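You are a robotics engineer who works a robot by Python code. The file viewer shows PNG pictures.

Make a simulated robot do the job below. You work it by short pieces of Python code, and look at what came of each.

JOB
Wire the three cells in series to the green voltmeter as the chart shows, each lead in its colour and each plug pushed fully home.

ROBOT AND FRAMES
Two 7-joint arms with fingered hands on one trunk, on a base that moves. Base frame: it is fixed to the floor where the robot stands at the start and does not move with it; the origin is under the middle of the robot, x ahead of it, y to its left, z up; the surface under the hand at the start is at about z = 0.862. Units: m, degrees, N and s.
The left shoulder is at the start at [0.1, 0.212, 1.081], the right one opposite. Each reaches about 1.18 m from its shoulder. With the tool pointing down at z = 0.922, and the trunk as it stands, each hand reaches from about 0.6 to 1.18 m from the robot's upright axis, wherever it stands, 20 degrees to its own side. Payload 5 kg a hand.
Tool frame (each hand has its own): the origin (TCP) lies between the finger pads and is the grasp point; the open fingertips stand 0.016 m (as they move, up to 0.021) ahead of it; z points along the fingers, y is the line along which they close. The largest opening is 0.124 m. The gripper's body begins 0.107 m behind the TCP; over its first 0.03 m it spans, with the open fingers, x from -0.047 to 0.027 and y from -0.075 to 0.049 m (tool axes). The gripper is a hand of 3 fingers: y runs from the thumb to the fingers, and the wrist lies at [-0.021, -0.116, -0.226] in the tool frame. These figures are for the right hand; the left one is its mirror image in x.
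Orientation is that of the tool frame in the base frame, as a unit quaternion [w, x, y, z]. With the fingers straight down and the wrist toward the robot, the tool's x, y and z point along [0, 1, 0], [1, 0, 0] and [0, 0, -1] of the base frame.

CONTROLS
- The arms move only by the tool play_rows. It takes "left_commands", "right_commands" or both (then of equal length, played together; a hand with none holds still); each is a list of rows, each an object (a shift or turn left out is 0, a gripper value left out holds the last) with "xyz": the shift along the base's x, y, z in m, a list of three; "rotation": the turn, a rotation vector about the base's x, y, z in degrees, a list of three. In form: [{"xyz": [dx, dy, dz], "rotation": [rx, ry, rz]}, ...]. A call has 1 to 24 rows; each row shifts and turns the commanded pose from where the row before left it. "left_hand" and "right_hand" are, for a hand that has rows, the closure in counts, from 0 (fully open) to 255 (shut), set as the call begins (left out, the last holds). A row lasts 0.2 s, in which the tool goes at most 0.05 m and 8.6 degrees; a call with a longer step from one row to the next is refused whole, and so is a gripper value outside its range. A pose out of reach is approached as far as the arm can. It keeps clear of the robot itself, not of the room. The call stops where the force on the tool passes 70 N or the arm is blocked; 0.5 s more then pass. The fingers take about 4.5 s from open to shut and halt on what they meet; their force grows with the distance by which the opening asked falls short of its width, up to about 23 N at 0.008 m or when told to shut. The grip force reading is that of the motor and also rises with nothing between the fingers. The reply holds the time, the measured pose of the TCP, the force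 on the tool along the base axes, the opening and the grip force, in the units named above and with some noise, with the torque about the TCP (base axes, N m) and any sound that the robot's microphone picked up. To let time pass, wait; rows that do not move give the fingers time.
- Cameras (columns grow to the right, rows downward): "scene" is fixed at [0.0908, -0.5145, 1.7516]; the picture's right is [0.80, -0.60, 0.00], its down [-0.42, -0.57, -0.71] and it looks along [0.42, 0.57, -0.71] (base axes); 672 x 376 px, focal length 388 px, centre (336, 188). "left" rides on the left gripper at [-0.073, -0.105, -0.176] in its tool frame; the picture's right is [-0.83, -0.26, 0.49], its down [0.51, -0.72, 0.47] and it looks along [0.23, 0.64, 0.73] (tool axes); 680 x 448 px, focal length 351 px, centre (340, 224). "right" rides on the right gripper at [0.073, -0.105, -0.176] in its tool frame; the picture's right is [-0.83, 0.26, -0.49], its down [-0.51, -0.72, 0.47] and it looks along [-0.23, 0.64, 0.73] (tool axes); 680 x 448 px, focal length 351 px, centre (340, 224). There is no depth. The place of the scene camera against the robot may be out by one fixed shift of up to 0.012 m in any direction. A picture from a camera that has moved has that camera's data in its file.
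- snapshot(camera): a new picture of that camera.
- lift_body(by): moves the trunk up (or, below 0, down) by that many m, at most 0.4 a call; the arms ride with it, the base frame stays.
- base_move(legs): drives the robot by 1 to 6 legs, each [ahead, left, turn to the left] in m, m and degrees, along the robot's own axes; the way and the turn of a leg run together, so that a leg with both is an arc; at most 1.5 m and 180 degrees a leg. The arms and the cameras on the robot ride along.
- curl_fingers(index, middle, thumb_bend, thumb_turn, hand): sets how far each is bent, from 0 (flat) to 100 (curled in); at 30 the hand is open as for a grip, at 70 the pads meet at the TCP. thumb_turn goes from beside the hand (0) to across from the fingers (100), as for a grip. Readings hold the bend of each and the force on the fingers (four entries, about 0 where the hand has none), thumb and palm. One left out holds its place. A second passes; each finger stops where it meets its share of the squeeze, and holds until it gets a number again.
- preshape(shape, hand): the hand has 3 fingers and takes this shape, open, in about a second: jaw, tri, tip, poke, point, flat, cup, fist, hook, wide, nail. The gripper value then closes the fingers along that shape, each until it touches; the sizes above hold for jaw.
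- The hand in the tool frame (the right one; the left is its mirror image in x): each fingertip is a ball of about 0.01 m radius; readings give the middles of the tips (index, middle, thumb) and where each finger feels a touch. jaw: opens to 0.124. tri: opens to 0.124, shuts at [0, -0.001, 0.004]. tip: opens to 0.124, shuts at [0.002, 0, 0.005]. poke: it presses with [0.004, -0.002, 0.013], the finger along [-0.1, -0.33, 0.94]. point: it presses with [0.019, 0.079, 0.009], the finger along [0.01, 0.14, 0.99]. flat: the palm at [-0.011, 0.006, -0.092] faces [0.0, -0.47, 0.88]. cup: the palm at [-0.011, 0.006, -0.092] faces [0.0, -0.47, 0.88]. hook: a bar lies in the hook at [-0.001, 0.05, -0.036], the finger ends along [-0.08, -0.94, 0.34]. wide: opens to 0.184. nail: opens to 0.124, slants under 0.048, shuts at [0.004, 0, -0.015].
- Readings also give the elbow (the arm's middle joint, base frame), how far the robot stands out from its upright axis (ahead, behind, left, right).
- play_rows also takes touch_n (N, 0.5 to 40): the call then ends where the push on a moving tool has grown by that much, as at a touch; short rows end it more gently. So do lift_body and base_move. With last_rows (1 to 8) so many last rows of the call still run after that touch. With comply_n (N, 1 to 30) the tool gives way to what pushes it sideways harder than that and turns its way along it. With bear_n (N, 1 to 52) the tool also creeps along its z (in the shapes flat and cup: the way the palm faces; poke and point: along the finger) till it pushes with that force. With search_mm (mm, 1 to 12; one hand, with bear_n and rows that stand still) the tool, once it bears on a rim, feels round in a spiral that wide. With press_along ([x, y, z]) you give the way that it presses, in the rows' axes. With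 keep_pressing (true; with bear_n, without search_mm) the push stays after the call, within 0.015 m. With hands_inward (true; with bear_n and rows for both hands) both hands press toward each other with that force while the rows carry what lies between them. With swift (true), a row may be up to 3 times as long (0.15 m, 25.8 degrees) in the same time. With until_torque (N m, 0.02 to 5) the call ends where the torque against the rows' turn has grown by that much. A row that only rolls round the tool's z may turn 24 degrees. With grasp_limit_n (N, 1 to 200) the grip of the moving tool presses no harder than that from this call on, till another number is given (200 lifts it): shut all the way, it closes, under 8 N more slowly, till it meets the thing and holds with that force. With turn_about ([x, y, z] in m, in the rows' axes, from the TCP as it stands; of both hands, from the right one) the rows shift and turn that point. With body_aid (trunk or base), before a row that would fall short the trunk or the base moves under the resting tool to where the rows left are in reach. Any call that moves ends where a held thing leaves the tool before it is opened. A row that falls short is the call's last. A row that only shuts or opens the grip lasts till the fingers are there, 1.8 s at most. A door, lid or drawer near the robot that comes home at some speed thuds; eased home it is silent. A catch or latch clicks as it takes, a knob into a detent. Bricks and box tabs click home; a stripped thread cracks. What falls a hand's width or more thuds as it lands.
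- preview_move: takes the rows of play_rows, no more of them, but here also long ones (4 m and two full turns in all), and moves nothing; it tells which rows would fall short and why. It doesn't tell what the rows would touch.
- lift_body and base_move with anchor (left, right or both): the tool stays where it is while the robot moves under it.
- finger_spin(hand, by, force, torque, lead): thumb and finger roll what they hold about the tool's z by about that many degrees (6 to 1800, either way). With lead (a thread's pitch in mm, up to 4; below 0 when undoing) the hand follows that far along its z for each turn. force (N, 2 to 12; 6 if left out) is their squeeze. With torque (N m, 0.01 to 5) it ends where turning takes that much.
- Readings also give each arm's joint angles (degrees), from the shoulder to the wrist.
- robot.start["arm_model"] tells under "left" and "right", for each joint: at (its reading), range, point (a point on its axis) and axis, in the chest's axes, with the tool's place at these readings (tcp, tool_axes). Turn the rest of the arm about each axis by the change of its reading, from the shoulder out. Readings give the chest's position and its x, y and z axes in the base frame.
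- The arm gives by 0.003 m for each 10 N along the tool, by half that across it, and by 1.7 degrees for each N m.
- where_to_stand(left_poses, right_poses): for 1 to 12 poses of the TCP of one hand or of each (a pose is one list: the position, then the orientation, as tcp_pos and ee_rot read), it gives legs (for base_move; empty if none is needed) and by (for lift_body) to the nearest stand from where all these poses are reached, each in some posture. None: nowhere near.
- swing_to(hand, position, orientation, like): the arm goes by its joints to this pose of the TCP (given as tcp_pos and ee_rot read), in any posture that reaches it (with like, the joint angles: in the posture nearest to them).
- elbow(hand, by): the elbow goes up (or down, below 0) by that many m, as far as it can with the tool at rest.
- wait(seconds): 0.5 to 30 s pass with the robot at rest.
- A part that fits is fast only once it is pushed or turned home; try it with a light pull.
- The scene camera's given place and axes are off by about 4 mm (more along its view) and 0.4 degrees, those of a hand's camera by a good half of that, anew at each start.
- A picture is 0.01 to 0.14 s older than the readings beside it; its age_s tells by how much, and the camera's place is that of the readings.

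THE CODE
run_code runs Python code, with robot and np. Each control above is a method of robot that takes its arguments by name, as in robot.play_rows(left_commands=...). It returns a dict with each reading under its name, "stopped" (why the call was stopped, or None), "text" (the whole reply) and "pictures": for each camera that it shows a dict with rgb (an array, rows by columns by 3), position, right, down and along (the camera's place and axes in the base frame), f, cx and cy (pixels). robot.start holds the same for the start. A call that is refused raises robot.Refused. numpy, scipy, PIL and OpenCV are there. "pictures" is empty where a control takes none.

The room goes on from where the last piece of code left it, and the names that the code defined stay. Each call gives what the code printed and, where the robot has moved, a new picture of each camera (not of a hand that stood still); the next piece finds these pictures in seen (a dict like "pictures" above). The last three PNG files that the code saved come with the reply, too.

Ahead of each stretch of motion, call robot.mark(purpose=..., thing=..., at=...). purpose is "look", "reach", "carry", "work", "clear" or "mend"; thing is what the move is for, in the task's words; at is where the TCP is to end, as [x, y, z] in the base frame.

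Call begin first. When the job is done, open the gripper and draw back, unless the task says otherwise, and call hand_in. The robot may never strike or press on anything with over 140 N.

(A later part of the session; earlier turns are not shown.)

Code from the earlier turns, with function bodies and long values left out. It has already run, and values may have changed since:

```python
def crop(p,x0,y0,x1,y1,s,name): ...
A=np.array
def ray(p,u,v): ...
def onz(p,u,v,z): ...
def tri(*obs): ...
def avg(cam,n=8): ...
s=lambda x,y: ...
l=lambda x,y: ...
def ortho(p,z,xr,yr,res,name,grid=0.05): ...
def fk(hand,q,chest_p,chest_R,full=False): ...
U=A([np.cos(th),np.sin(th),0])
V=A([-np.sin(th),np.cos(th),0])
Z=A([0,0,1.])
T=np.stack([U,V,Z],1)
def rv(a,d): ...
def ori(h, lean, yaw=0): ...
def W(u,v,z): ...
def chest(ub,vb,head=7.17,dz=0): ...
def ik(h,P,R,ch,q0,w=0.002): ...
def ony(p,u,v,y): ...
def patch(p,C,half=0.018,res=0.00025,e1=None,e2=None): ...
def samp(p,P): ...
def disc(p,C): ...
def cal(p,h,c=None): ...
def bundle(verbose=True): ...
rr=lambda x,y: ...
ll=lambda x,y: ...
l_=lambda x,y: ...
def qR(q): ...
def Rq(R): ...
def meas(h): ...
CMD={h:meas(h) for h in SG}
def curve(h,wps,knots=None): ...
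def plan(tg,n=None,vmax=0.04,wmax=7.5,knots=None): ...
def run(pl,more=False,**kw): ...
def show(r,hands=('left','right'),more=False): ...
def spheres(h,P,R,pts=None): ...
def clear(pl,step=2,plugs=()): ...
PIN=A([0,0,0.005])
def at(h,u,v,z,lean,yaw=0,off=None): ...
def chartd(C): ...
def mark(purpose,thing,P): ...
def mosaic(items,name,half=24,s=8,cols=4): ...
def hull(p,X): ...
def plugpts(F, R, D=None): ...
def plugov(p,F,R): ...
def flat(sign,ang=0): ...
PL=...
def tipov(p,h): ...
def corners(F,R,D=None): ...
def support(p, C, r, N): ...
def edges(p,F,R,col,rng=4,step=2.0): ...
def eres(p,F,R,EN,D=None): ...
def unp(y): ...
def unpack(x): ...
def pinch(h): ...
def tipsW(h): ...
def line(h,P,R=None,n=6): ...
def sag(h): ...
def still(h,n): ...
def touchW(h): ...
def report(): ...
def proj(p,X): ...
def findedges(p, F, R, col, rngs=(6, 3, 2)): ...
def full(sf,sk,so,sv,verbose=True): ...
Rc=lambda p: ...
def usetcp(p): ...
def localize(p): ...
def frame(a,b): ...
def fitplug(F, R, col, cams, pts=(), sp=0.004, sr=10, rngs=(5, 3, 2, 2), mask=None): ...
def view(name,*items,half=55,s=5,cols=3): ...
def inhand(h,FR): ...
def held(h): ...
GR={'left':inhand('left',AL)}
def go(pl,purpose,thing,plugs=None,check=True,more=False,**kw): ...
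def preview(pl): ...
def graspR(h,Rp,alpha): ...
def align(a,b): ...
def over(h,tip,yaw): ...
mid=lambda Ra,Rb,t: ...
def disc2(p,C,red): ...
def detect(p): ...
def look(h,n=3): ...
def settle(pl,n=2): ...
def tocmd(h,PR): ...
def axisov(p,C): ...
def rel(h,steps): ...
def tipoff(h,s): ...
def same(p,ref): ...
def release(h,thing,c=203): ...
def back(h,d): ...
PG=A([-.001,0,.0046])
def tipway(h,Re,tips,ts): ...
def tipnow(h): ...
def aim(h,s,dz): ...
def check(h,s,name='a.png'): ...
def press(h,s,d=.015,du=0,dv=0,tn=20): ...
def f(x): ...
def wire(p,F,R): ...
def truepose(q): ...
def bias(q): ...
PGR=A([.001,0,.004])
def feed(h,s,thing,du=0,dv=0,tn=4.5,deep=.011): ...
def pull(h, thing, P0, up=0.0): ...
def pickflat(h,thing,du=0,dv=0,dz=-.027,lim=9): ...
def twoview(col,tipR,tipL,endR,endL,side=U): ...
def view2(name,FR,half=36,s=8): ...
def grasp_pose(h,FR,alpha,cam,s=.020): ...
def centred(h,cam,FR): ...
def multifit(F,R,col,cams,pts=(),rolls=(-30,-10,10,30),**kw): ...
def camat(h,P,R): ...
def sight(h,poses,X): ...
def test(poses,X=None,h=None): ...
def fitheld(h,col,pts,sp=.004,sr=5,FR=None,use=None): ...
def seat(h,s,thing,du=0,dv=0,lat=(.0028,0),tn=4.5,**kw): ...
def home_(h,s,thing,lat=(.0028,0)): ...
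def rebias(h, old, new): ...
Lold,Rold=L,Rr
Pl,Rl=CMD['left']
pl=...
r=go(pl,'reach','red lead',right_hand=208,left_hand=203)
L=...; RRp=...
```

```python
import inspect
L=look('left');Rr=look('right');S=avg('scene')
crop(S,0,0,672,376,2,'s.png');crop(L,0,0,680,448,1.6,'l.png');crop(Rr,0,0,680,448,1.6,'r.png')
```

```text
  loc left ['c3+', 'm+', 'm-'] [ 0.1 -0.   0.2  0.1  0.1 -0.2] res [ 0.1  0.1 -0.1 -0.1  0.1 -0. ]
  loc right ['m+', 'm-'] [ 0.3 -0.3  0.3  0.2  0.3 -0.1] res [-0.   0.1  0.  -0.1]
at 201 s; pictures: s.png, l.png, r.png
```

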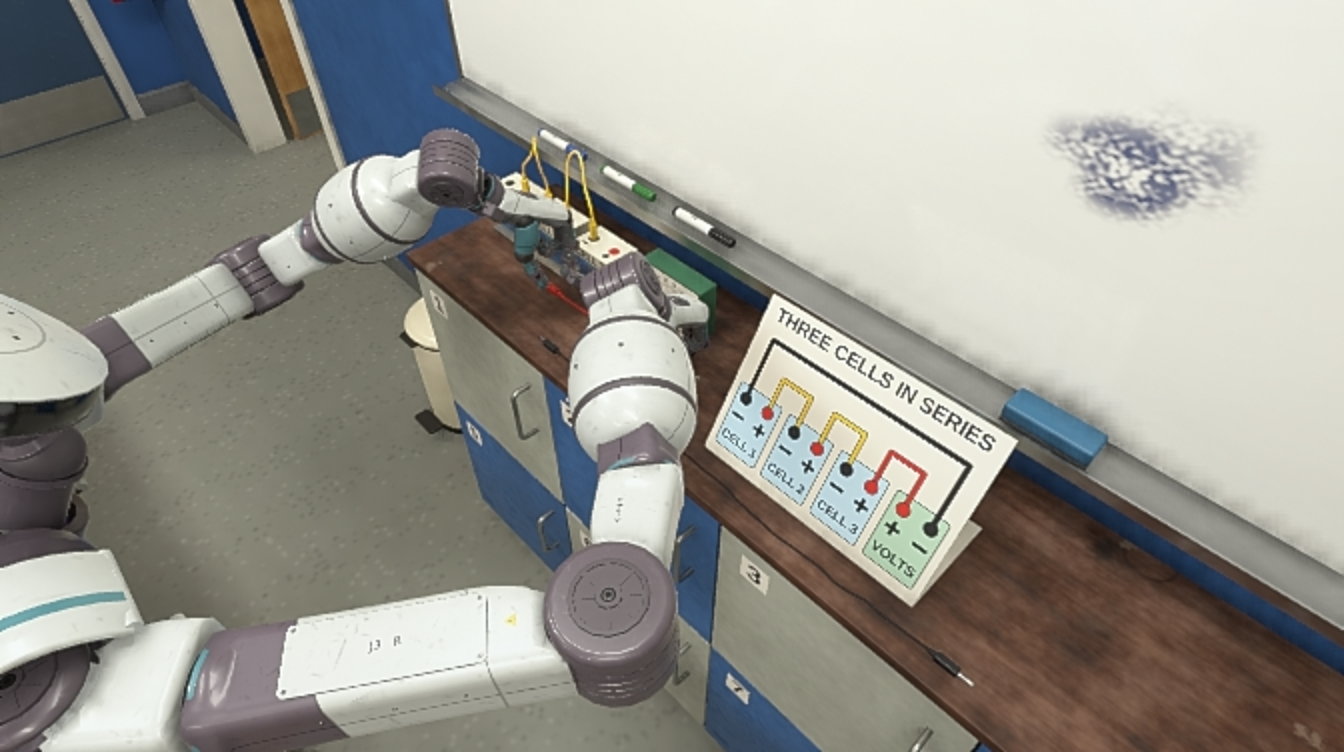

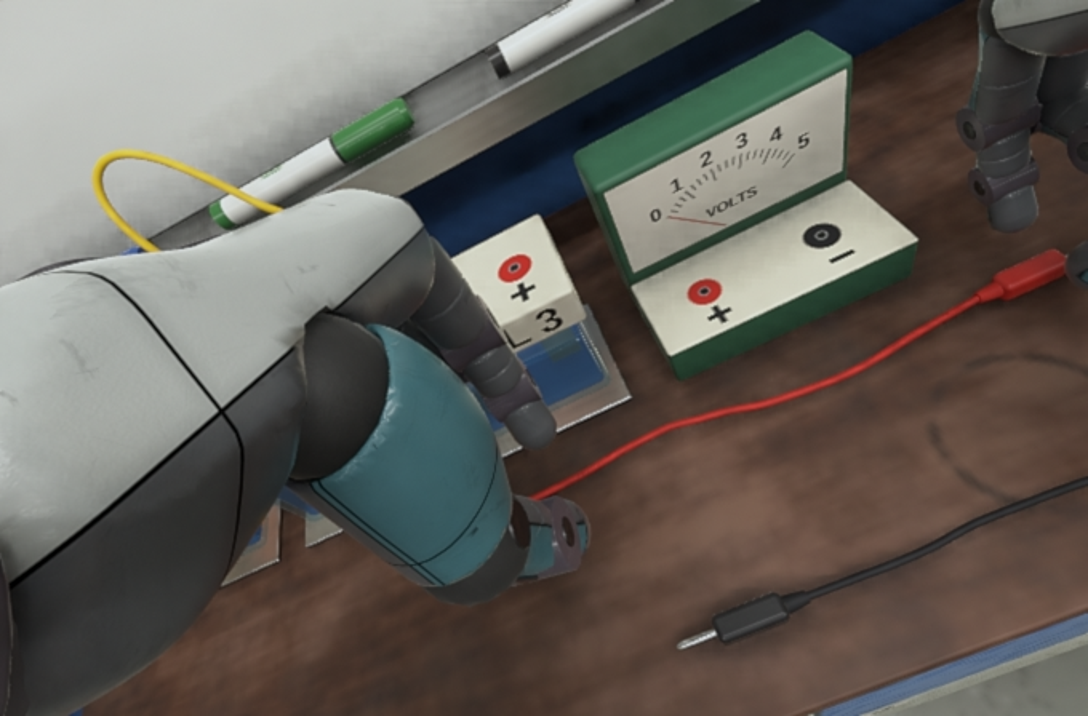

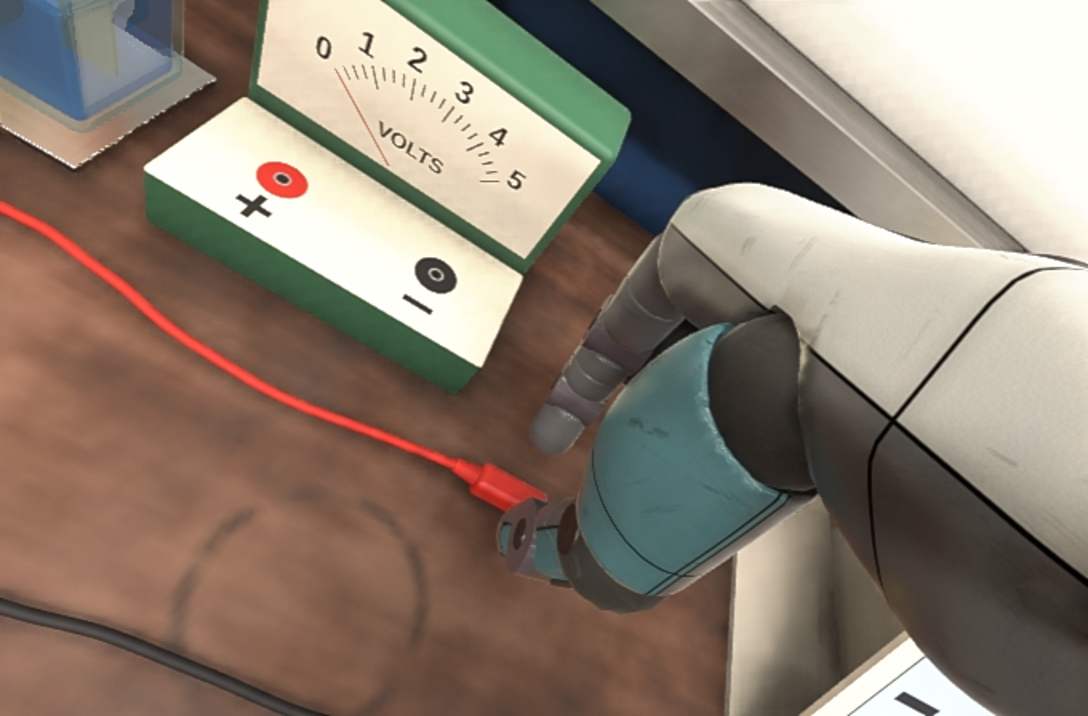

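```python
tp=onz(L,678/1.6,647/1.6,.867);en=onz(L,808/1.6,597/1.6,.867);print(tp@T,en@T,np.linalg.norm(tp-en))
Rk=frame(tp-en,U);KLp=fitplug(en+.043*Rk[:,0],Rk,'k',[L],[(L,.0175,A([678,647])/1.6)],sp=.001,sr=2)
r=pickflat('right','red lead',.003,.002)
GR['right']=inhand('right',RRp)
L=look('left');Rr=look('right');view2('a.png',held('right'));centred('right',Rr,held('right'))
```

```text
[0.5391 0.3344 0.867 ] [0.539  0.2742 0.867 ] 0.06024137189660055
  plug mid [0.5391 0.3006 0.8668] tip [0.5391 0.3346 0.8668] axis [0.    1.    0.001] side [ 1.   -0.    0.01] n [52] sd [0.2 0.2 1.  1.7 1.8 0.5]
t 203.5 stopped: stopped in row 8 (right hand): the force on the tool changed by as much as was asked; the commanded pose now lies on the row's line, as far along as the tool got
  right uvz [0.636  0.1023 0.8794] F [0.4 0.1 0.7] w 0.0226 gf 0.0 ff [0.2, 0.0, 0.1, 0.0, 0.0, 0.0] q [128.  38. -90.  92.  61. -70.  57.]
  * stopped stopped in row 8 (right hand): the force on the tool changed by as much as was asked; the commanded pose now lies on the row's line, as far along as the tool got
  * text time: 203.5
left_tcp_pos: [0.5465, 0.4219, 0.9613]
left_ee_rot: [0.054, 0.659, 0.749, -0.047]
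left_contact_force: [0.3, -0.6, -0.3]
left_moment: [-0.01, -0.02, 0.0]
left_grip_width: 0.0265
left_finger_force: 0.1
left_shape: tip
left_bend: [61.0, 93.0, 61.0, 100.0]
left_finger forces: [0.1, 0.0, 0.1, 0.1, 0.0, 0.0]
left_fingertips: [[-0.0017, 0.0228, 0.0049], [0.0127, -0.0049, -0.0569], [0.0005, -0.0233, 0.0033]]
left_joint angles: [104.6, 35.1, -46.2, 100.7, 49.6, -93.5, 50.7]
left_elbow: [0.1488, 0.7197, 0.9519]
right_tcp_pos: [0.6183, 0.1809, 0.8794]
right_ee_rot: [0.0, 0.66, 0.751, -0.002]
right_contact_force: [0.4, 0.2, 0.7]
right_moment: [0.0, -0.03, -0.02]
right_grip_width: 0.0226
right_finger_force: 0.0
right_shape: tip
right_bend: [62.0, 93.0, 63.0, 100.0]
right_finger forces: [0.2, 0.0, 0.1, 0.0, 0.0, 0.0]
right_fingertips: [[0.0019, 0.0213, 0.0047], [-0.0135, -0.0044, -0.0563], [-0.0006, -0.0221, 0.0039]]
right_joint angles: [128.1, 38.0, -89.6, 92.0, 61.0, -69.7, 57.2]
right_elbow: [0.2525, -0.2182, 1.0947]
right joints allow a turn about the tool's z of: [150.0, -150.0]
trunk travel left (down, up): [-0.269, 0.294]
robot x, y, heading: [-0.2898, 0.2154, 5.4]
stands out: [0.956, 0.298, 0.562, 0.558]
chest position: [-0.206, 0.2218, 1.0929]
chest axes: [[0.8011, 0.0757, -0.5937], [-0.094, 0.9956, 0.0], [0.5911, 0.0558, 0.8047]]
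stops so far: 1
stopped in row 8 (right hand): the force on the tool changed by as much as was asked; the commanded pose now lies on the row's line, as far along as the tool got
  * time 203.5
  * left_tcp_pos [0.5465, 0.4219, 0.9613]
  * left_ee_rot [0.054, 0.659, 0.749, -0.047]
  * left_contact_force [0.3, -0.6, -0.3]
  * left_moment [-0.01, -0.02, 0.0]
  * left_grip_width 0.0265
  * left_finger_force 0.1
  * left_shape tip
  * left_bend [61.0, 93.0, 61.0, 100.0]
  * left_finger forces [0.1, 0.0, 0.1, 0.1, 0.0, 0.0]
  * left_fingertips [[-0.0017, 0.0228, 0.0049], [0.0127, -0.0049, -0.0569], [0.0005, -0.0233, 0.0033]]
  * left_joint angles [104.6, 35.1, -46.2, 100.7, 49.6, -93.5, 50.7]
  * left_elbow [0.1488, 0.7197, 0.9519]
  * right_tcp_pos [0.6183, 0.1809, 0.8794]
  * right_ee_rot [0.0, 0.66, 0.751, -0.002]
  * right_contact_force [0.4, 0.2, 0.7]
  * right_moment [0.0, -0.03, -0.02]
  * right_grip_width 0.0226
  * right_finger_force 0.0
  * right_shape tip
  * right_bend [62.0, 93.0, 63.0, 100.0]
  * right_finger forces [0.2, 0.0, 0.1, 0.0, 0.0, 0.0]
  * right_fingertips [[0.0019, 0.0213, 0.0047], [-0.0135, -0.0044, -0.0563], [-0.0006, -0.0221, 0.0039]]
  * right_joint angles [128.1, 38.0, -89.6, 92.0, 61.0, -69.7, 57.2]
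  * right_elbow [0.2525, -0.2182, 1.0947]
  * right joints allow a turn about the tool's z of [150.0, -150.0]
  * trunk travel left (down, up) [-0.269, 0.294]
  * robot x, y, heading [-0.2898, 0.2154, 5.4]
  * stands out [0.956, 0.298, 0.562, 0.558]
  * chest position [-0.206, 0.2218, 1.0929]
  * chest axes [[0.8011, 0.0757, -0.5937], [-0.094, 0.9956, 0.0], [0.5911, 0.0558, 0.8047]]
  * stopped in row 8 (right hand) the force on the tool changed by as much as was asked; the commanded pose now lies on the row's line, as far along as the tool got
  * pictures {}
  err right [-3.  -2.7  7.4] [-0.15  0.17  0.21]
[[0.6573 0.1043 0.8746]
 [0.6319 0.0889 0.9357]
 [0.6139 0.1016 0.8756]] [array([0.6413, 0.1051, 0.876 ]), None, array([0.6306, 0.1033, 0.8767])]
t 205.8 stopped: None
  right uvz [0.6358 0.1024 0.8791] F [ 1.4 -0.1  4.7] w 0.0082 gf 8.8 ff [11.4, 0.0, 0.0, 0.0, 7.5, 0.0] q [128.  38. -90.  92.  61. -70.  57.]
    bend [67.0, 100.0, 67.0, 100.0] tips [[0.0027, 0.0127, 0.0054], [-0.0129, -0.0036, -0.0698], [0.0003, -0.0139, 0.0032]]
  * stopped None
  * text time: 205.8
left_tcp_pos: [0.5463, 0.4219, 0.9615]
left_ee_rot: [0.054, 0.659, 0.749, -0.047]
left_contact_force: [0.6, -0.2, -0.3]
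left_mean force: [0.5, 0.12, 0.24]
left_moment: [0.03, 0.0, 0.0]
left_grip_width: 0.0265
left_finger_force: 0.0
left_shape: tip
left_bend: [61.0, 93.0, 61.0, 100.0]
left_finger forces: [0.0, 0.0, 0.0, 0.0, 0.1, 0.0]
left_fingertips: [[-0.0017, 0.0228, 0.0049], [0.0127, -0.0049, -0.0569], [0.0005, -0.0233, 0.0033]]
left_joint angles: [104.6, 35.1, -46.2, 100.7, 49.6, -93.5, 50.7]
left_elbow: [0.1488, 0.7197, 0.9519]
right_tcp_pos: [0.618, 0.181, 0.8791]
right_ee_rot: [0.001, 0.66, 0.751, -0.001]
right_contact_force: [1.4, 0.1, 4.7]
right_mean force: [1.07, -0.62, 4.11]
right_moment: [0.04, -0.04, -0.04]
right_grip_width: 0.0082
right_finger_force: 8.8
right_shape: tip
right_bend: [67.0, 100.0, 67.0, 100.0]
right_finger forces: [11.4, 0.0, 0.0, 0.0, 7.5, 0.0]
right_fingertips: [[0.0027, 0.0127, 0.0054], [-0.0129, -0.0036, -0.0698], [0.0003, -0.0139, 0.0032]]
right_touch: [[0.0043, 0.0091, 0.0092], -, [0.0013, -0.006, 0.0049]]
right_joint angles: [128.0, 38.0, -89.5, 92.2, 60.8, -69.7, 57.4]
right_elbow: [0.2502, -0.2157, 1.0933]
right joints allow a turn about the tool's z of: [150.0, -150.0]
trunk travel left (down, up): [-0.269, 0.294]
robot x, y, heading: [-0.2898, 0.2153, 5.4]
stands out: [0.956, 0.298, 0.562, 0.559]
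chest position: [-0.2063, 0.2218, 1.0929]
chest axes: [[0.8012, 0.0757, -0.5935], [-0.094, 0.9956, 0.0], [0.5909, 0.0558, 0.8048]]
stops so far: 1
  * time 205.8
  * left_tcp_pos [0.5463, 0.4219, 0.9615]
  * left_ee_rot [0.054, 0.659, 0.749, -0.047]
  * left_contact_force [0.6, -0.2, -0.3]
  * left_mean force [0.5, 0.12, 0.24]
  * left_moment [0.03, 0.0, 0.0]
  * left_grip_width 0.0265
  * left_finger_force 0.0
  * left_shape tip
  * left_bend [61.0, 93.0, 61.0, 100.0]
  * left_finger forces [0.0, 0.0, 0.0, 0.0, 0.1, 0.0]
  * left_fingertips [[-0.0017, 0.0228, 0.0049], [0.0127, -0.0049, -0.0569], [0.0005, -0.0233, 0.0033]]
  * left_joint angles [104.6, 35.1, -46.2, 100.7, 49.6, -93.5, 50.7]
  * left_elbow [0.1488, 0.7197, 0.9519]
  * right_tcp_pos [0.618, 0.181, 0.8791]
  * right_ee_rot [0.001, 0.66, 0.751, -0.001]
  * right_contact_force [1.4, 0.1, 4.7]
  * right_mean force [1.07, -0.62, 4.11]
  * right_moment [0.04, -0.04, -0.04]
  * right_grip_width 0.0082
  * right_finger_force 8.8
  * right_shape tip
  * right_bend [67.0, 100.0, 67.0, 100.0]
  * right_finger forces [11.4, 0.0, 0.0, 0.0, 7.5, 0.0]
  * right_fingertips [[0.0027, 0.0127, 0.0054], [-0.0129, -0.0036, -0.0698], [0.0003, -0.0139, 0.0032]]
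  * right_touch [[0.0043, 0.0091, 0.0092], None, [0.0013, -0.006, 0.0049]]
  * right_joint angles [128.0, 38.0, -89.5, 92.2, 60.8, -69.7, 57.4]
  * right_elbow [0.2502, -0.2157, 1.0933]
  * right joints allow a turn about the tool's z of [150.0, -150.0]
  * trunk travel left (down, up) [-0.269, 0.294]
  * robot x, y, heading [-0.2898, 0.2153, 5.4]
  * stands out [0.956, 0.298, 0.562, 0.559]
  * chest position [-0.2063, 0.2218, 1.0929]
  * chest axes [[0.8012, 0.0757, -0.5935], [-0.094, 0.9956, 0.0], [0.5909, 0.0558, 0.8048]]
  * pictures {}
  err right [-0.3  0.1 -0.3] [-0.01 -0.16  0.  ]
[[0.6484 0.1052 0.8737]
 [0.6322 0.0897 0.9489]
 [0.6219 0.1027 0.8759]] [array([0.6448, 0.1068, 0.8699]), None, array([0.6298, 0.1037, 0.8742])]
  loc left ['c3+', 'm+', 'm-'] [ 0.1 -0.   0.3  0.1 -0.   0.1] res [ 0.1  0.  -0.1 -0.1  0.1  0. ]
  loc right ['m+', 'm-'] [ 0.2 -0.2  0.6 -0.   0.2  0. ] res [ 0.1  0.  -0.  -0. ]
  tips in plug frame mm [[-19.6, 12.1, 7.1], [-17.2, -14.4, 9.5]]
at 206 s; pictures: scene, right, a.png
```

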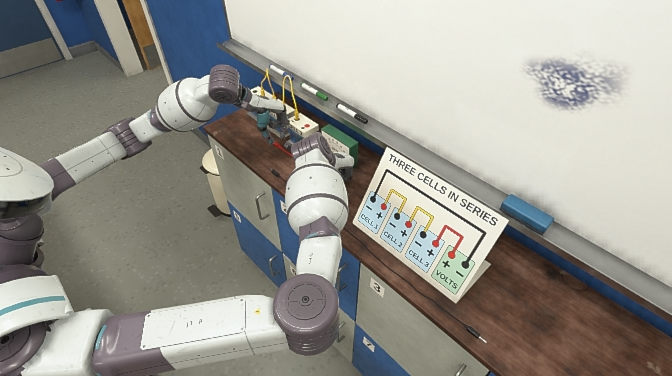

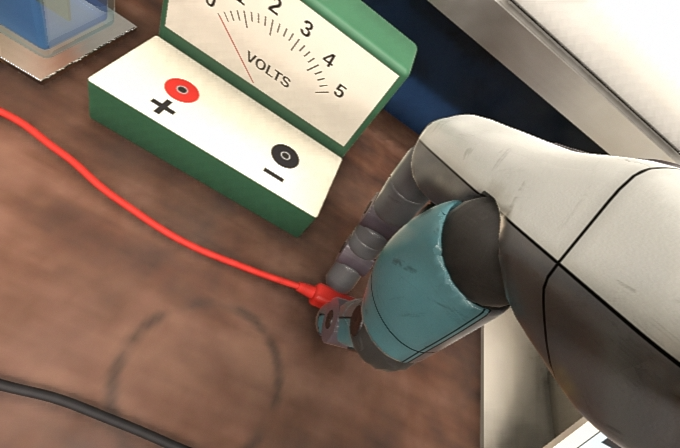

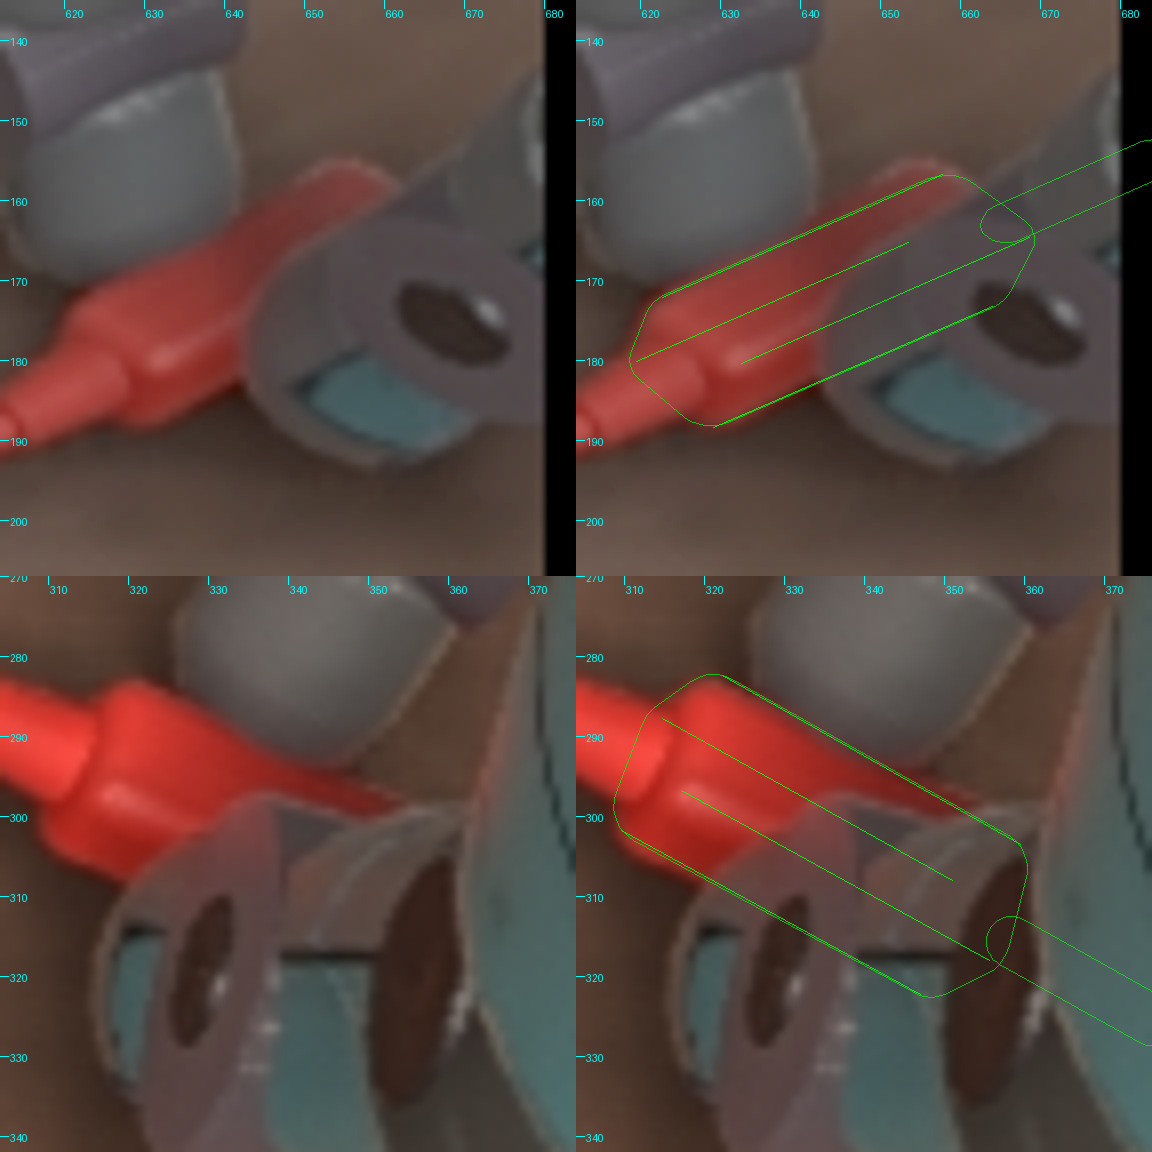

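```python
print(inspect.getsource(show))
import re
for n_,o_ in list(globals().items()):
    if inspect.isfunction(o_) and o_.__module__==__name__ or (inspect.isfunction(o_) and o_.__globals__ is globals()):
        nm_=set(o_.__code__.co_names)
        for c_ in o_.__code__.co_consts:
            if hasattr(c_,'co_names'): nm_|=set(c_.co_names)
        if nm_&{'S','tp','en','Rk','n'}: print(n_,nm_&{'S','tp','en','Rk','n'})
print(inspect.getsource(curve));print(PG,PGR,PIN);print(PL)
```

```text
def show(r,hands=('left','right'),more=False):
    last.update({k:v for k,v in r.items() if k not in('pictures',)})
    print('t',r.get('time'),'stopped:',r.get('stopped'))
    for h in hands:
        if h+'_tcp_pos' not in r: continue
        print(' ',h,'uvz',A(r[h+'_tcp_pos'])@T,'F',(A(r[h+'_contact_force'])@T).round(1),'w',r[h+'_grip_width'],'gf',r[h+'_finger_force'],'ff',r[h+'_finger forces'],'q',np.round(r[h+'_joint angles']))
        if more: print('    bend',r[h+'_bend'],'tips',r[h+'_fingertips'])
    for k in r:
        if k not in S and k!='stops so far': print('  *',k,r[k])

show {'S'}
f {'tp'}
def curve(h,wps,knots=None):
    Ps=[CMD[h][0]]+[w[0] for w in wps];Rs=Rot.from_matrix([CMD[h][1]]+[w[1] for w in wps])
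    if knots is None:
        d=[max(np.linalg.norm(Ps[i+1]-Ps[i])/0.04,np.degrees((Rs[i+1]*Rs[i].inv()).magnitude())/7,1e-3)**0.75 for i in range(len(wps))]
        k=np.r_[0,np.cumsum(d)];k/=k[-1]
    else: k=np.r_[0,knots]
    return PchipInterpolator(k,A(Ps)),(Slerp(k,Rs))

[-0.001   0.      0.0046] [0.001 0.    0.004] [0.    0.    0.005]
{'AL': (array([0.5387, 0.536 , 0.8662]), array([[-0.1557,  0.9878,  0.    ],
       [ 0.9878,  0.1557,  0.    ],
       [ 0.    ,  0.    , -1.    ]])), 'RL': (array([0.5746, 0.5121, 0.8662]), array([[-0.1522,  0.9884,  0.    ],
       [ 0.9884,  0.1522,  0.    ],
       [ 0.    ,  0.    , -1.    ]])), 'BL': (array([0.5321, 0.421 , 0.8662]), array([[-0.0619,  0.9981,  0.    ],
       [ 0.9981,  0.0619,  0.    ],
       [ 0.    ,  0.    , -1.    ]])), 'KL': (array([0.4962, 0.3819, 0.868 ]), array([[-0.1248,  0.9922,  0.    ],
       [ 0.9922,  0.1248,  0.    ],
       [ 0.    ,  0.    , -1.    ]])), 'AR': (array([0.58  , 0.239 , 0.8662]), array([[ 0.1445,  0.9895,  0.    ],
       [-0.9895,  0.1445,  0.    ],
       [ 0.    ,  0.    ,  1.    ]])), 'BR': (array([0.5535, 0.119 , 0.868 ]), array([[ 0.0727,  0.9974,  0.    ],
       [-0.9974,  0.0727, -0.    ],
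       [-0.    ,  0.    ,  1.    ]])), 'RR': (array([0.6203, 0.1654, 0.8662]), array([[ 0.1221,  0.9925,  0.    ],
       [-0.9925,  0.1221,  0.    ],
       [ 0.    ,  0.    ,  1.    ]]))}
at 206 s; pictures: none, as the robot has not moved
```

```python
SC=S;S=set(r.keys())|{'left_touch','right_touch','left_mean force','right_mean force'}
pl=plan({'right':[at('right',.632,.103,.905,0,0,PGR),at('right',.585,.108,1.01,0,0,PGR),at('right',.575,.112,1.118,0,0,PGR)]},vmax=.028)
r=go(settle(pl,2),'carry','red lead',more=True)
L=look('left');Rr=look('right');crop(L,0,0,680,448,1.6,'l.png');crop(Rr,0,0,680,448,1.6,'r.png')
```

```text
clr ('right', 'table') 0.002 idx 0
  clr ('right', 'deck') 0.025 idx 0
  clr hh 0.071 cam cam 6
  q {'right': [139.0, 37.0, -74.0, 93.0, 71.0, -90.0, 52.0]}
16 rows; ['every row is in reach']
t 209.1 stopped: None
  right uvz [0.5747 0.1131 1.1203] F [ 0.3  0.1 -0.1] w 0.0062 gf 9.2 ff [7.6, 0.0, 0.0, 0.1, 7.6, 0.0] q [143.  38. -82.  94.  75. -86.  53.]
    bend [67.0, 100.0, 68.0, 100.0] tips [[0.0027, 0.0127, 0.0054], [-0.0134, -0.0036, -0.0707], [0.0017, -0.014, 0.0033]]
  err right [-0.3  2.1 -1.7] [-0.15  0.17  0.29]
  loc left ['c3+', 'm+', 'm-'] [ 0.1 -0.   0.4  0.  -0.   0. ] res [ 0.1  0.  -0.1 -0.1  0.   0. ]
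  loc right ['c3+', 'm+', 'm-'] [ 0.3  0.  -0.1  0.2  0.3 -0.4] res [-0.1  0.  -0.  -0.   0.1 -0. ]
at 210 s; pictures: scene, right, l.png, r.png
```

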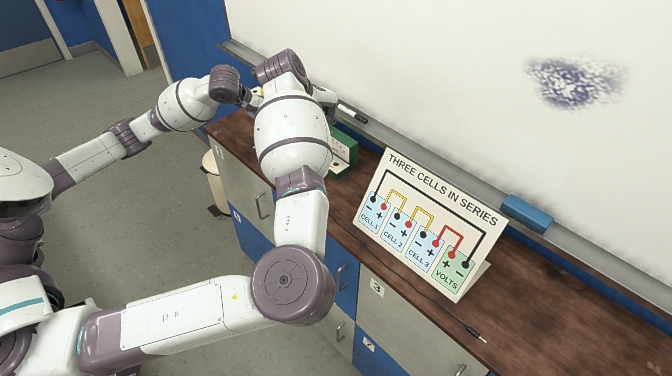

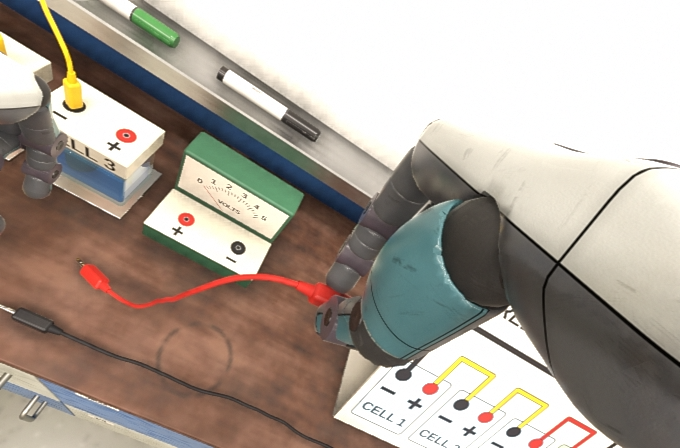

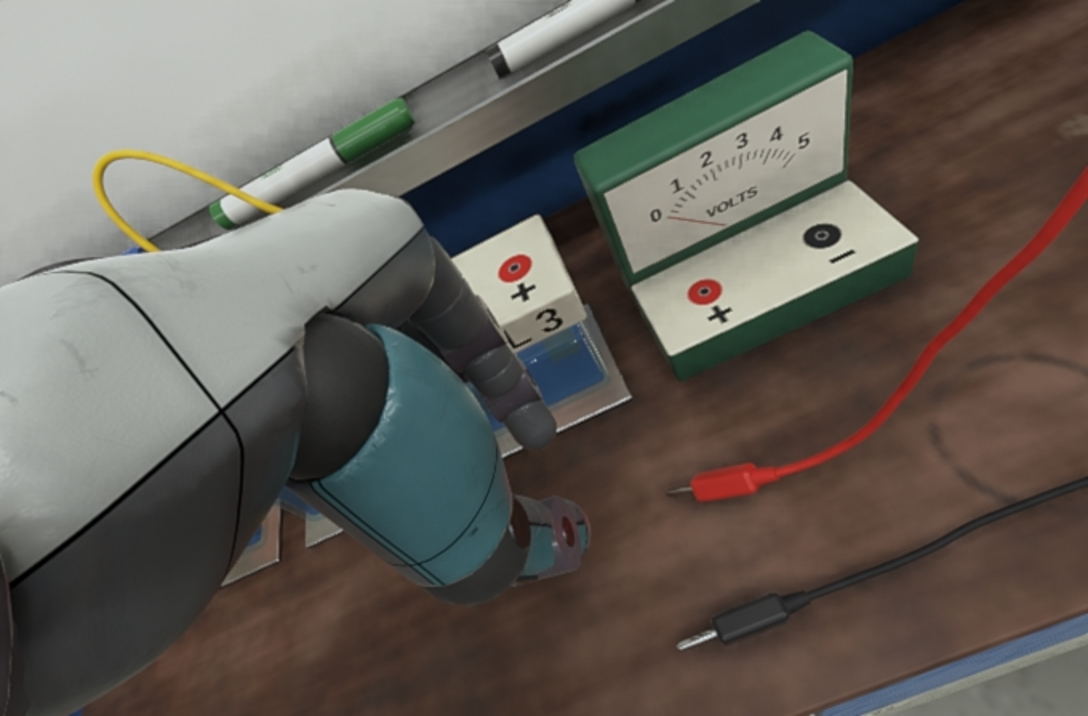

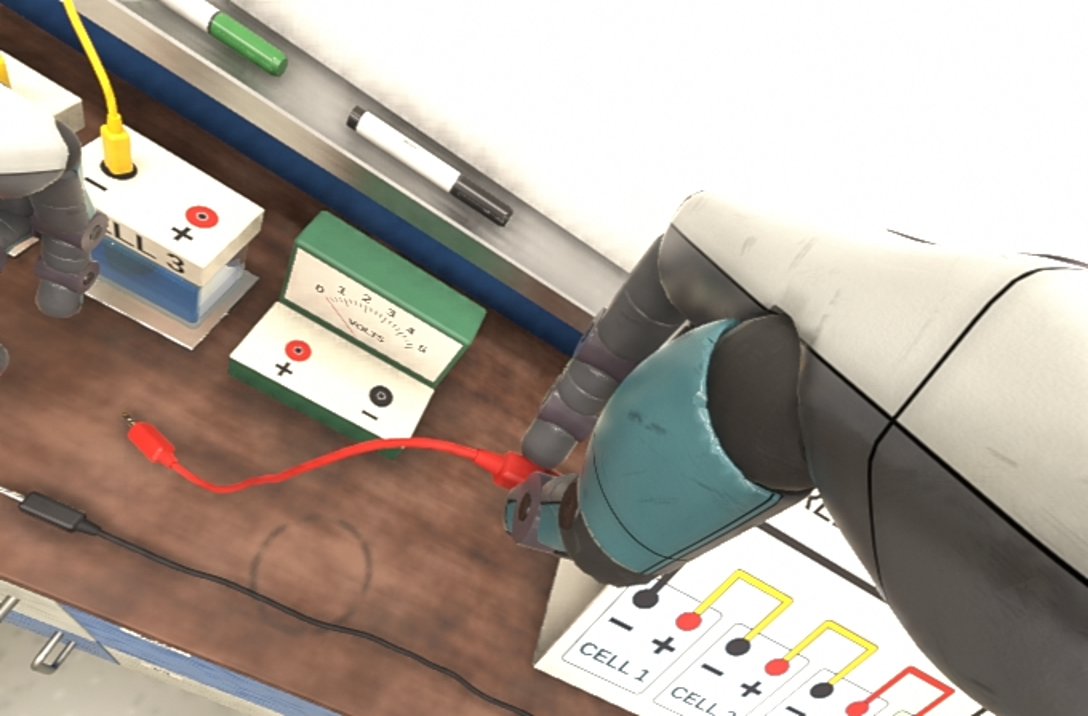

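```python
RLp=twoview('r',A([124,415])/1.6,A([668,492])/1.6,A([176,465])/1.6,A([776,474])/1.6)
RLp=multifit(*RLp,'r',[L,Rr],[(L,.0175,A([668,492])/1.6),(Rr,.0175,A([124,415])/1.6)],sr=15)
view2('a.png',RLp,40,7)
for al in (58,62):
    g=grasp_pose('left',RLp,al,L);print(al,g[0]@T,(T.T@g[1]).round(2));test({'left':g,'right':CMD['right']})
```

```text
tip [0.6079 0.3107 0.8641] [array([ 0. , -0.1]), array([0.1, 0.1])] end [0.5878 0.2616 0.8835] [array([-0.1,  0.3]), array([-0.3, -0.3])] 0.05640862276203075
  plug mid [0.5966 0.2837 0.874 ] tip [0.6091 0.312  0.8598] axis [ 0.368  0.831 -0.417] side [ 0.88 -0.45 -0.13] n [51, 38] sd [0.4 0.3 1.  4.9 1.  0.6]
  plug mid [0.5959 0.2833 0.8756] tip [0.6088 0.3115 0.8616] axis [ 0.379  0.829 -0.412] side [ 0.79 -0.06  0.61] n [50, 39] sd [0.2 0.2 0.7 2.7 0.9 0.4]
    score 73.9
  plug mid [0.5959 0.2831 0.8753] tip [0.6088 0.3116 0.8621] axis [ 0.378  0.84  -0.389] side [ 0.87 -0.47 -0.16] n [52, 39] sd [0.4 0.3 1.  4.1 1.1 0.6]
    score 41.5
  plug mid [0.596  0.2831 0.8752] tip [0.6088 0.3116 0.8619] axis [ 0.378  0.839 -0.392] side [ 0.81 -0.51 -0.31] n [52, 39] sd [0.3 0.2 0.8 4.7 0.8 0.6]
    score 48.2
  plug mid [0.5959 0.2833 0.8757] tip [0.6085 0.3116 0.8616] axis [ 0.372  0.83  -0.416] side [ 0.52 -0.56 -0.65] n [51, 39] sd [0.3 0.2 0.7 2.6 0.5 0.8]
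    score 79.0
58 [0.5966 0.2791 0.8792] [[ 0.72  0.52 -0.45]
 [ 0.69 -0.56  0.46]
 [-0.01 -0.65 -0.76]]
  clr ('left', 'table') -0.008 idx 0
  clr ('left', 'deck') 0.008 mid 0
  clr ('left', 'face') 0.037 palm 0
  clr hh 0.059 cam th 0
  q {'left': [131.0, 16.0, -93.0, 59.0, 95.0, -94.0, -1.0], 'right': [139.0, 37.0, -74.0, 94.0, 71.0, -90.0, 52.0]}
62 [0.5968 0.2793 0.8792] [[ 0.69  0.52 -0.5 ]
 [ 0.72 -0.56  0.41]
 [-0.07 -0.65 -0.76]]
  clr ('left', 'table') -0.008 idx 0
  clr ('left', 'deck') 0.005 mid 0
  clr ('left', 'face') 0.032 palm 0
  clr hh 0.067 cam idx 0
  q {'left': [130.0, 16.0, -92.0, 57.0, 98.0, -95.0, -1.0], 'right': [139.0, 37.0, -74.0, 94.0, 71.0, -90.0, 52.0]}
at 210 s; pictures: a.png
```

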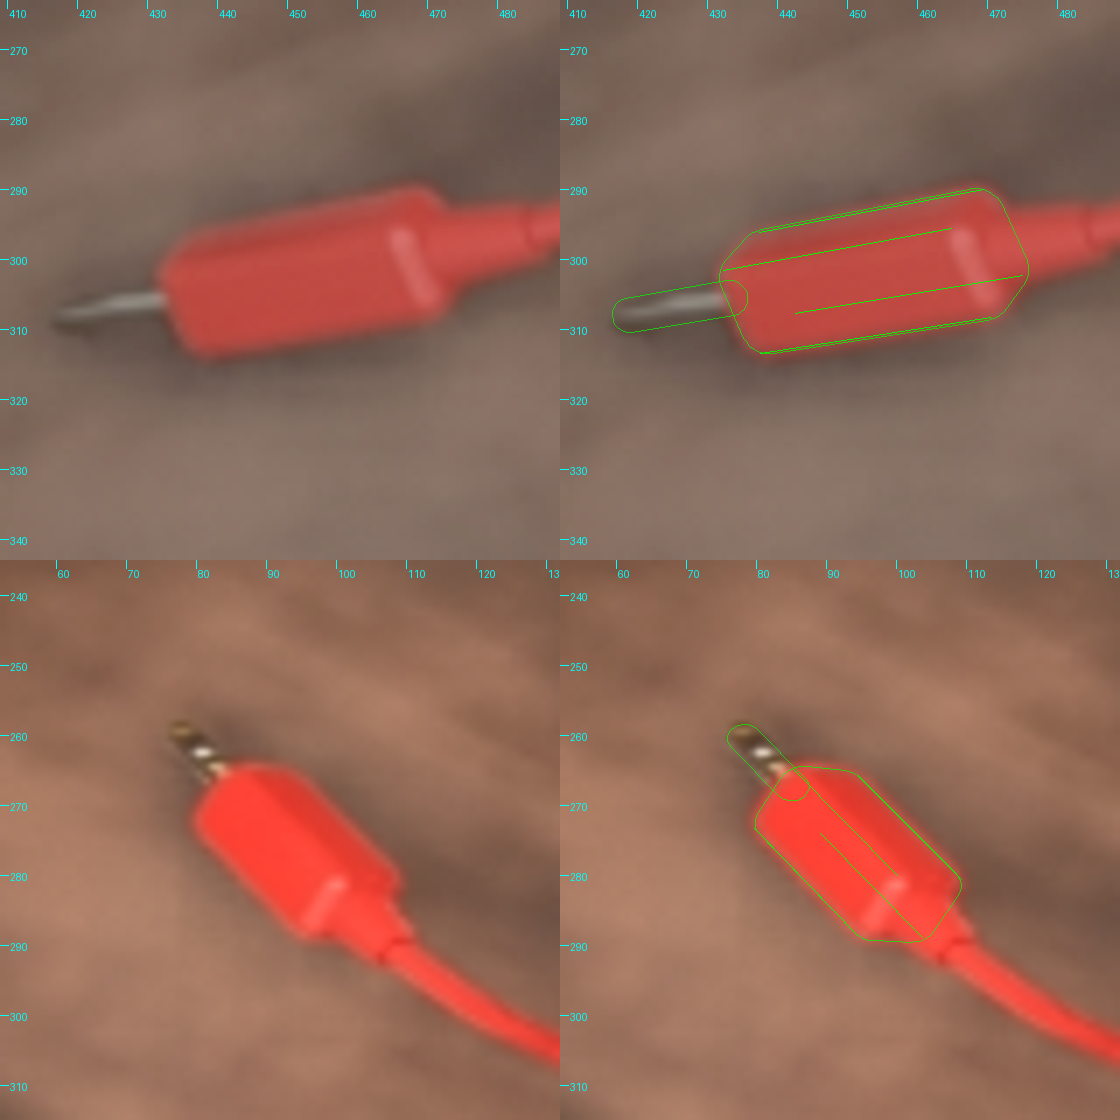

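```python
def rolled(a,ro):
    # frame about axis a, pinch line level (ro=0) or with the index side raised by ro
    b=np.cross(a,Z);b/=np.linalg.norm(b);b*=np.sign(b@U);up=np.cross(a,b);up*=np.sign(up[2])
    return frame(a,b*np.cos(np.radians(ro))+up*np.sin(np.radians(ro)))
def rollof(R):
    R0_=rolled(R[:,0],0);up=R0_[:,2]*np.sign(R0_[2,2]);return (np.degrees(np.arctan2(R[:,1]@up,R[:,1]@R0_[:,1]))+30)%90-30
print(rollof(RLp[1]))
tip0=RLp[0]+.018*RLp[1][:,0]
a_=W(np.sin(np.radians(20))*np.cos(np.radians(35)),np.cos(np.radians(20))*np.cos(np.radians(35)),-np.sin(np.radians(35)))
rp=at('right',.585,.132,1.143,0,0,PGR)
for ro in (20,30,40):
    FRx=(tip0-.005*V-.018*a_,rolled(a_,ro))
    g=grasp_pose('left',FRx,60,L);print(ro,g[0]@T,(T.T@g[1][:,2]).round(2));test({'left':g,'right':rp},FRx[0]-.016*a_,'right')
```

```text
44.61115928288481
20 [0.5967 0.2791 0.8859] [ 0.26 -0.16 -0.95]
  clr ('left', 'table') 0.004 th 0
  clr hh 0.17 cam th 0
  q {'left': [103.0, 39.0, -61.0, 109.0, 36.0, -72.0, 58.0], 'right': [140.0, 34.0, -74.0, 90.0, 72.0, -91.0, 52.0]}
  sight [109. 300.] dist 0.46 el 72 az 33 (np.float64(0.0064), 'left', 'idx')
30 [0.5961 0.2792 0.8857] [ 0.4  -0.17 -0.9 ]
  clr ('left', 'table') 0.002 th 0
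  clr hh 0.186 palm th 0
  q {'left': [101.0, 40.0, -64.0, 113.0, 23.0, -72.0, 69.0], 'right': [140.0, 34.0, -74.0, 90.0, 72.0, -91.0, 52.0]}
  sight [109. 300.] dist 0.46 el 72 az 33 (np.float64(0.006), 'left', 'idx')
40 [0.5954 0.2792 0.8853] [ 0.53 -0.16 -0.83]
  clr ('left', 'table') -0.0 th 0
  clr hh 0.191 palm th 0
  q {'left': [89.0, 35.0, -54.0, 116.0, 7.0, -75.0, 69.0], 'right': [140.0, 34.0, -74.0, 90.0, 72.0, -91.0, 52.0]}
  sight [109. 300.] dist 0.46 el 72 az 33 (np.float64(0.0053), 'left', 'idx')
at 210 s; pictures: none, as the robot has not moved
```

```python
FRx=(tip0-.005*V-.018*a_,rolled(a_,28));g=grasp_pose('left',FRx,60,L)
hv=(g[0]-.036*g[1][:,2],g[1])
pl=plan({'left':[hv],'right':[rp]},vmax=.025,wmax=6)
r=go(settle(pl,2),'reach','red lead',more=True)
L=look('left');Rr=look('right');mosaic([(p,proj(p,FRx[0]-.012*a_),[]) for p in (L,Rr)],'a.png',50,7,2)
```

```text
clr hh 0.135 cam cam 0
  clr ('left', 'table') 0.035 th 6
  q {'left': [106.0, 42.0, -66.0, 114.0, 29.0, -73.0, 69.0], 'right': [140.0, 34.0, -74.0, 90.0, 72.0, -91.0, 52.0]}
8 rows; ['every row is in reach']
t 211.5 stopped: None
  left uvz [0.5833 0.2834 0.9203] F [-0.4  0.   0.3] w 0.0265 gf 0.0 ff [0.0, 0.0, 0.1, 0.0, 0.0, 0.1] q [ 94.  36. -50. 114.  25. -78.  58.]
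    bend [61.0, 93.0, 61.0, 100.0] tips [[-0.0017, 0.0228, 0.0049], [0.0127, -0.0049, -0.0569], [0.0005, -0.0233, 0.0033]]
  right uvz [0.5854 0.1318 1.1451] F [-0.  -0.1 -1. ] w 0.0062 gf 8.4 ff [7.6, 0.0, 0.0, 0.0, 7.5, 0.0] q [145.  34. -81.  90.  75. -88.  52.]
    bend [67.0, 100.0, 68.0, 100.0] tips [[0.0027, 0.0127, 0.0054], [-0.0134, -0.0036, -0.0707], [0.0017, -0.014, 0.0033]]
  * left joints allow a turn about the tool's z of [230.0, -50.0]
  err left [ 0.5 -1.8  1.7] [-0.28 -0.06 -0.01]
  err right [ 0.4  0.8 -1.9] [-0.15  0.17  0.29]
  loc left ['m+', 'm-'] [ 0.3  0.9  0.7 -0.6  0.1  0.2] res [ 0.2 -0.1 -0.1  0.1]
  loc right ['c2+', 'c3+', 'm+', 'm-'] [ 0.1  0.3 -0.2  0.3 -0.1 -1. ] res [-0.1  0.1  0.1  0.   0.  -0.1  0.   0. ]
at 213 s; pictures: scene, right, left, a.png
```

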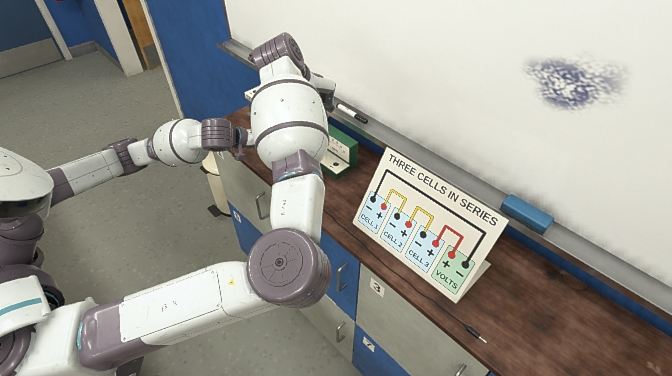

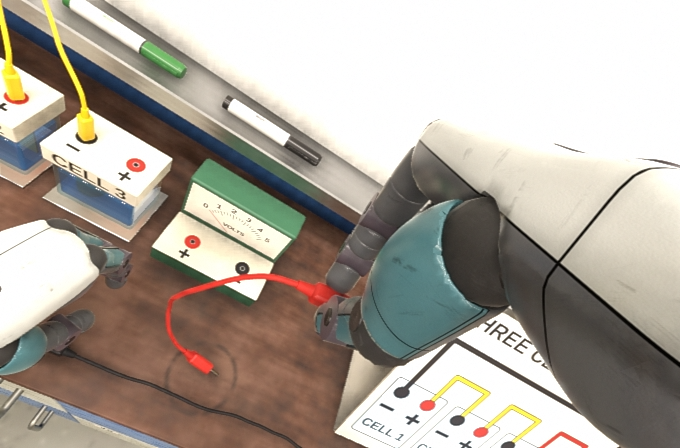

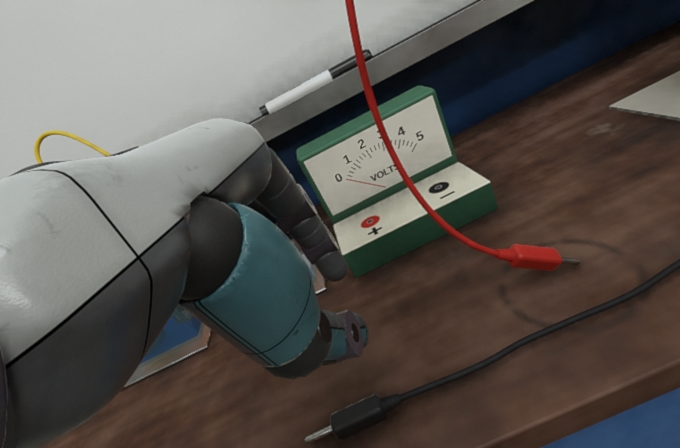

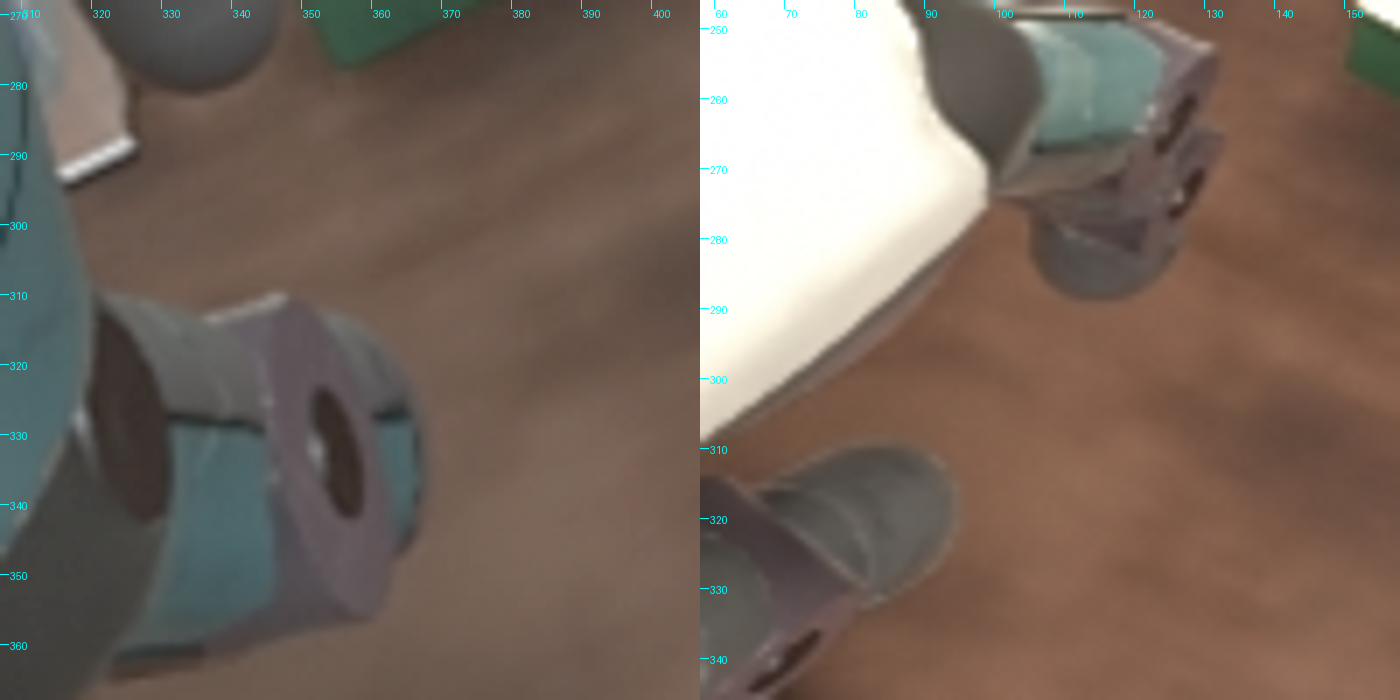

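```python
L=look('left');Rr=look('right')
mosaic([(L,(540,258),[]),(Rr,(202,365),[])],'b.png',45,7,2)
RLp=twoview('r',(219,375),(579,262),(186,353),(499,253))
RLp=multifit(*RLp,'r',[L,Rr],[(L,.0175,A([579,262])),(Rr,.0175,A([219,375]))],sr=15);print(rollof(RLp[1]))
view2('a.png',RLp,45,6)
```

```text
loc left ['m+', 'm-'] [ 0.4  0.9  0.1 -0.5  0.2  0.3] res [ 0.  -0.1  0.   0.1]
  loc right ['c2+', 'c3+', 'm+', 'm-'] [ 0.1  0.3 -0.2  0.3 -0.1 -1. ] res [-0.1  0.1  0.1  0.   0.  -0.1  0.   0. ]
tip [0.5792 0.1349 0.8598] [array([0. , 0.1]), array([-0.2,  0. ])] end [0.5774 0.1829 0.8973] [array([-0.1, -0.1]), array([ 0.3, -0.1])] 0.06085116560769719
  plug mid [0.5781 0.1629 0.881 ] tip [0.5789 0.1358 0.8604] axis [ 0.022 -0.796 -0.605] side [ 0.94 -0.18  0.27] n [65, 34] sd [0.2 0.1 0.3 2.2 0.6 0.5]
  plug mid [0.5782 0.163  0.881 ] tip [0.5784 0.1357 0.8608] axis [ 0.008 -0.805 -0.594] side [ 0.95 -0.18  0.26] n [65, 34] sd [0.2 0.1 0.2 2.1 0.5 0.5]
    score 81.1
  plug mid [0.5782 0.163  0.881 ] tip [0.5783 0.1356 0.8609] axis [ 0.004 -0.806 -0.591] side [ 0.95 -0.18  0.25] n [65, 34] sd [0.2 0.2 0.2 2.  0.4 0.4]
    score 80.8
  plug mid [0.5782 0.163  0.881 ] tip [0.5785 0.1357 0.8608] axis [ 0.01  -0.804 -0.594] side [ 0.95 -0.18  0.26] n [65, 34] sd [0.2 0.1 0.2 2.  0.6 0.4]
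    score 82.1
  plug mid [0.5782 0.163  0.881 ] tip [0.5785 0.1357 0.8608] axis [ 0.01  -0.805 -0.593] side [ 0.94 -0.19  0.28] n [65, 34] sd [0.2 0.1 0.3 2.  0.7 0.4]
    score 81.7
18.64805045567016
at 213 s; pictures: b.png, a.png
```

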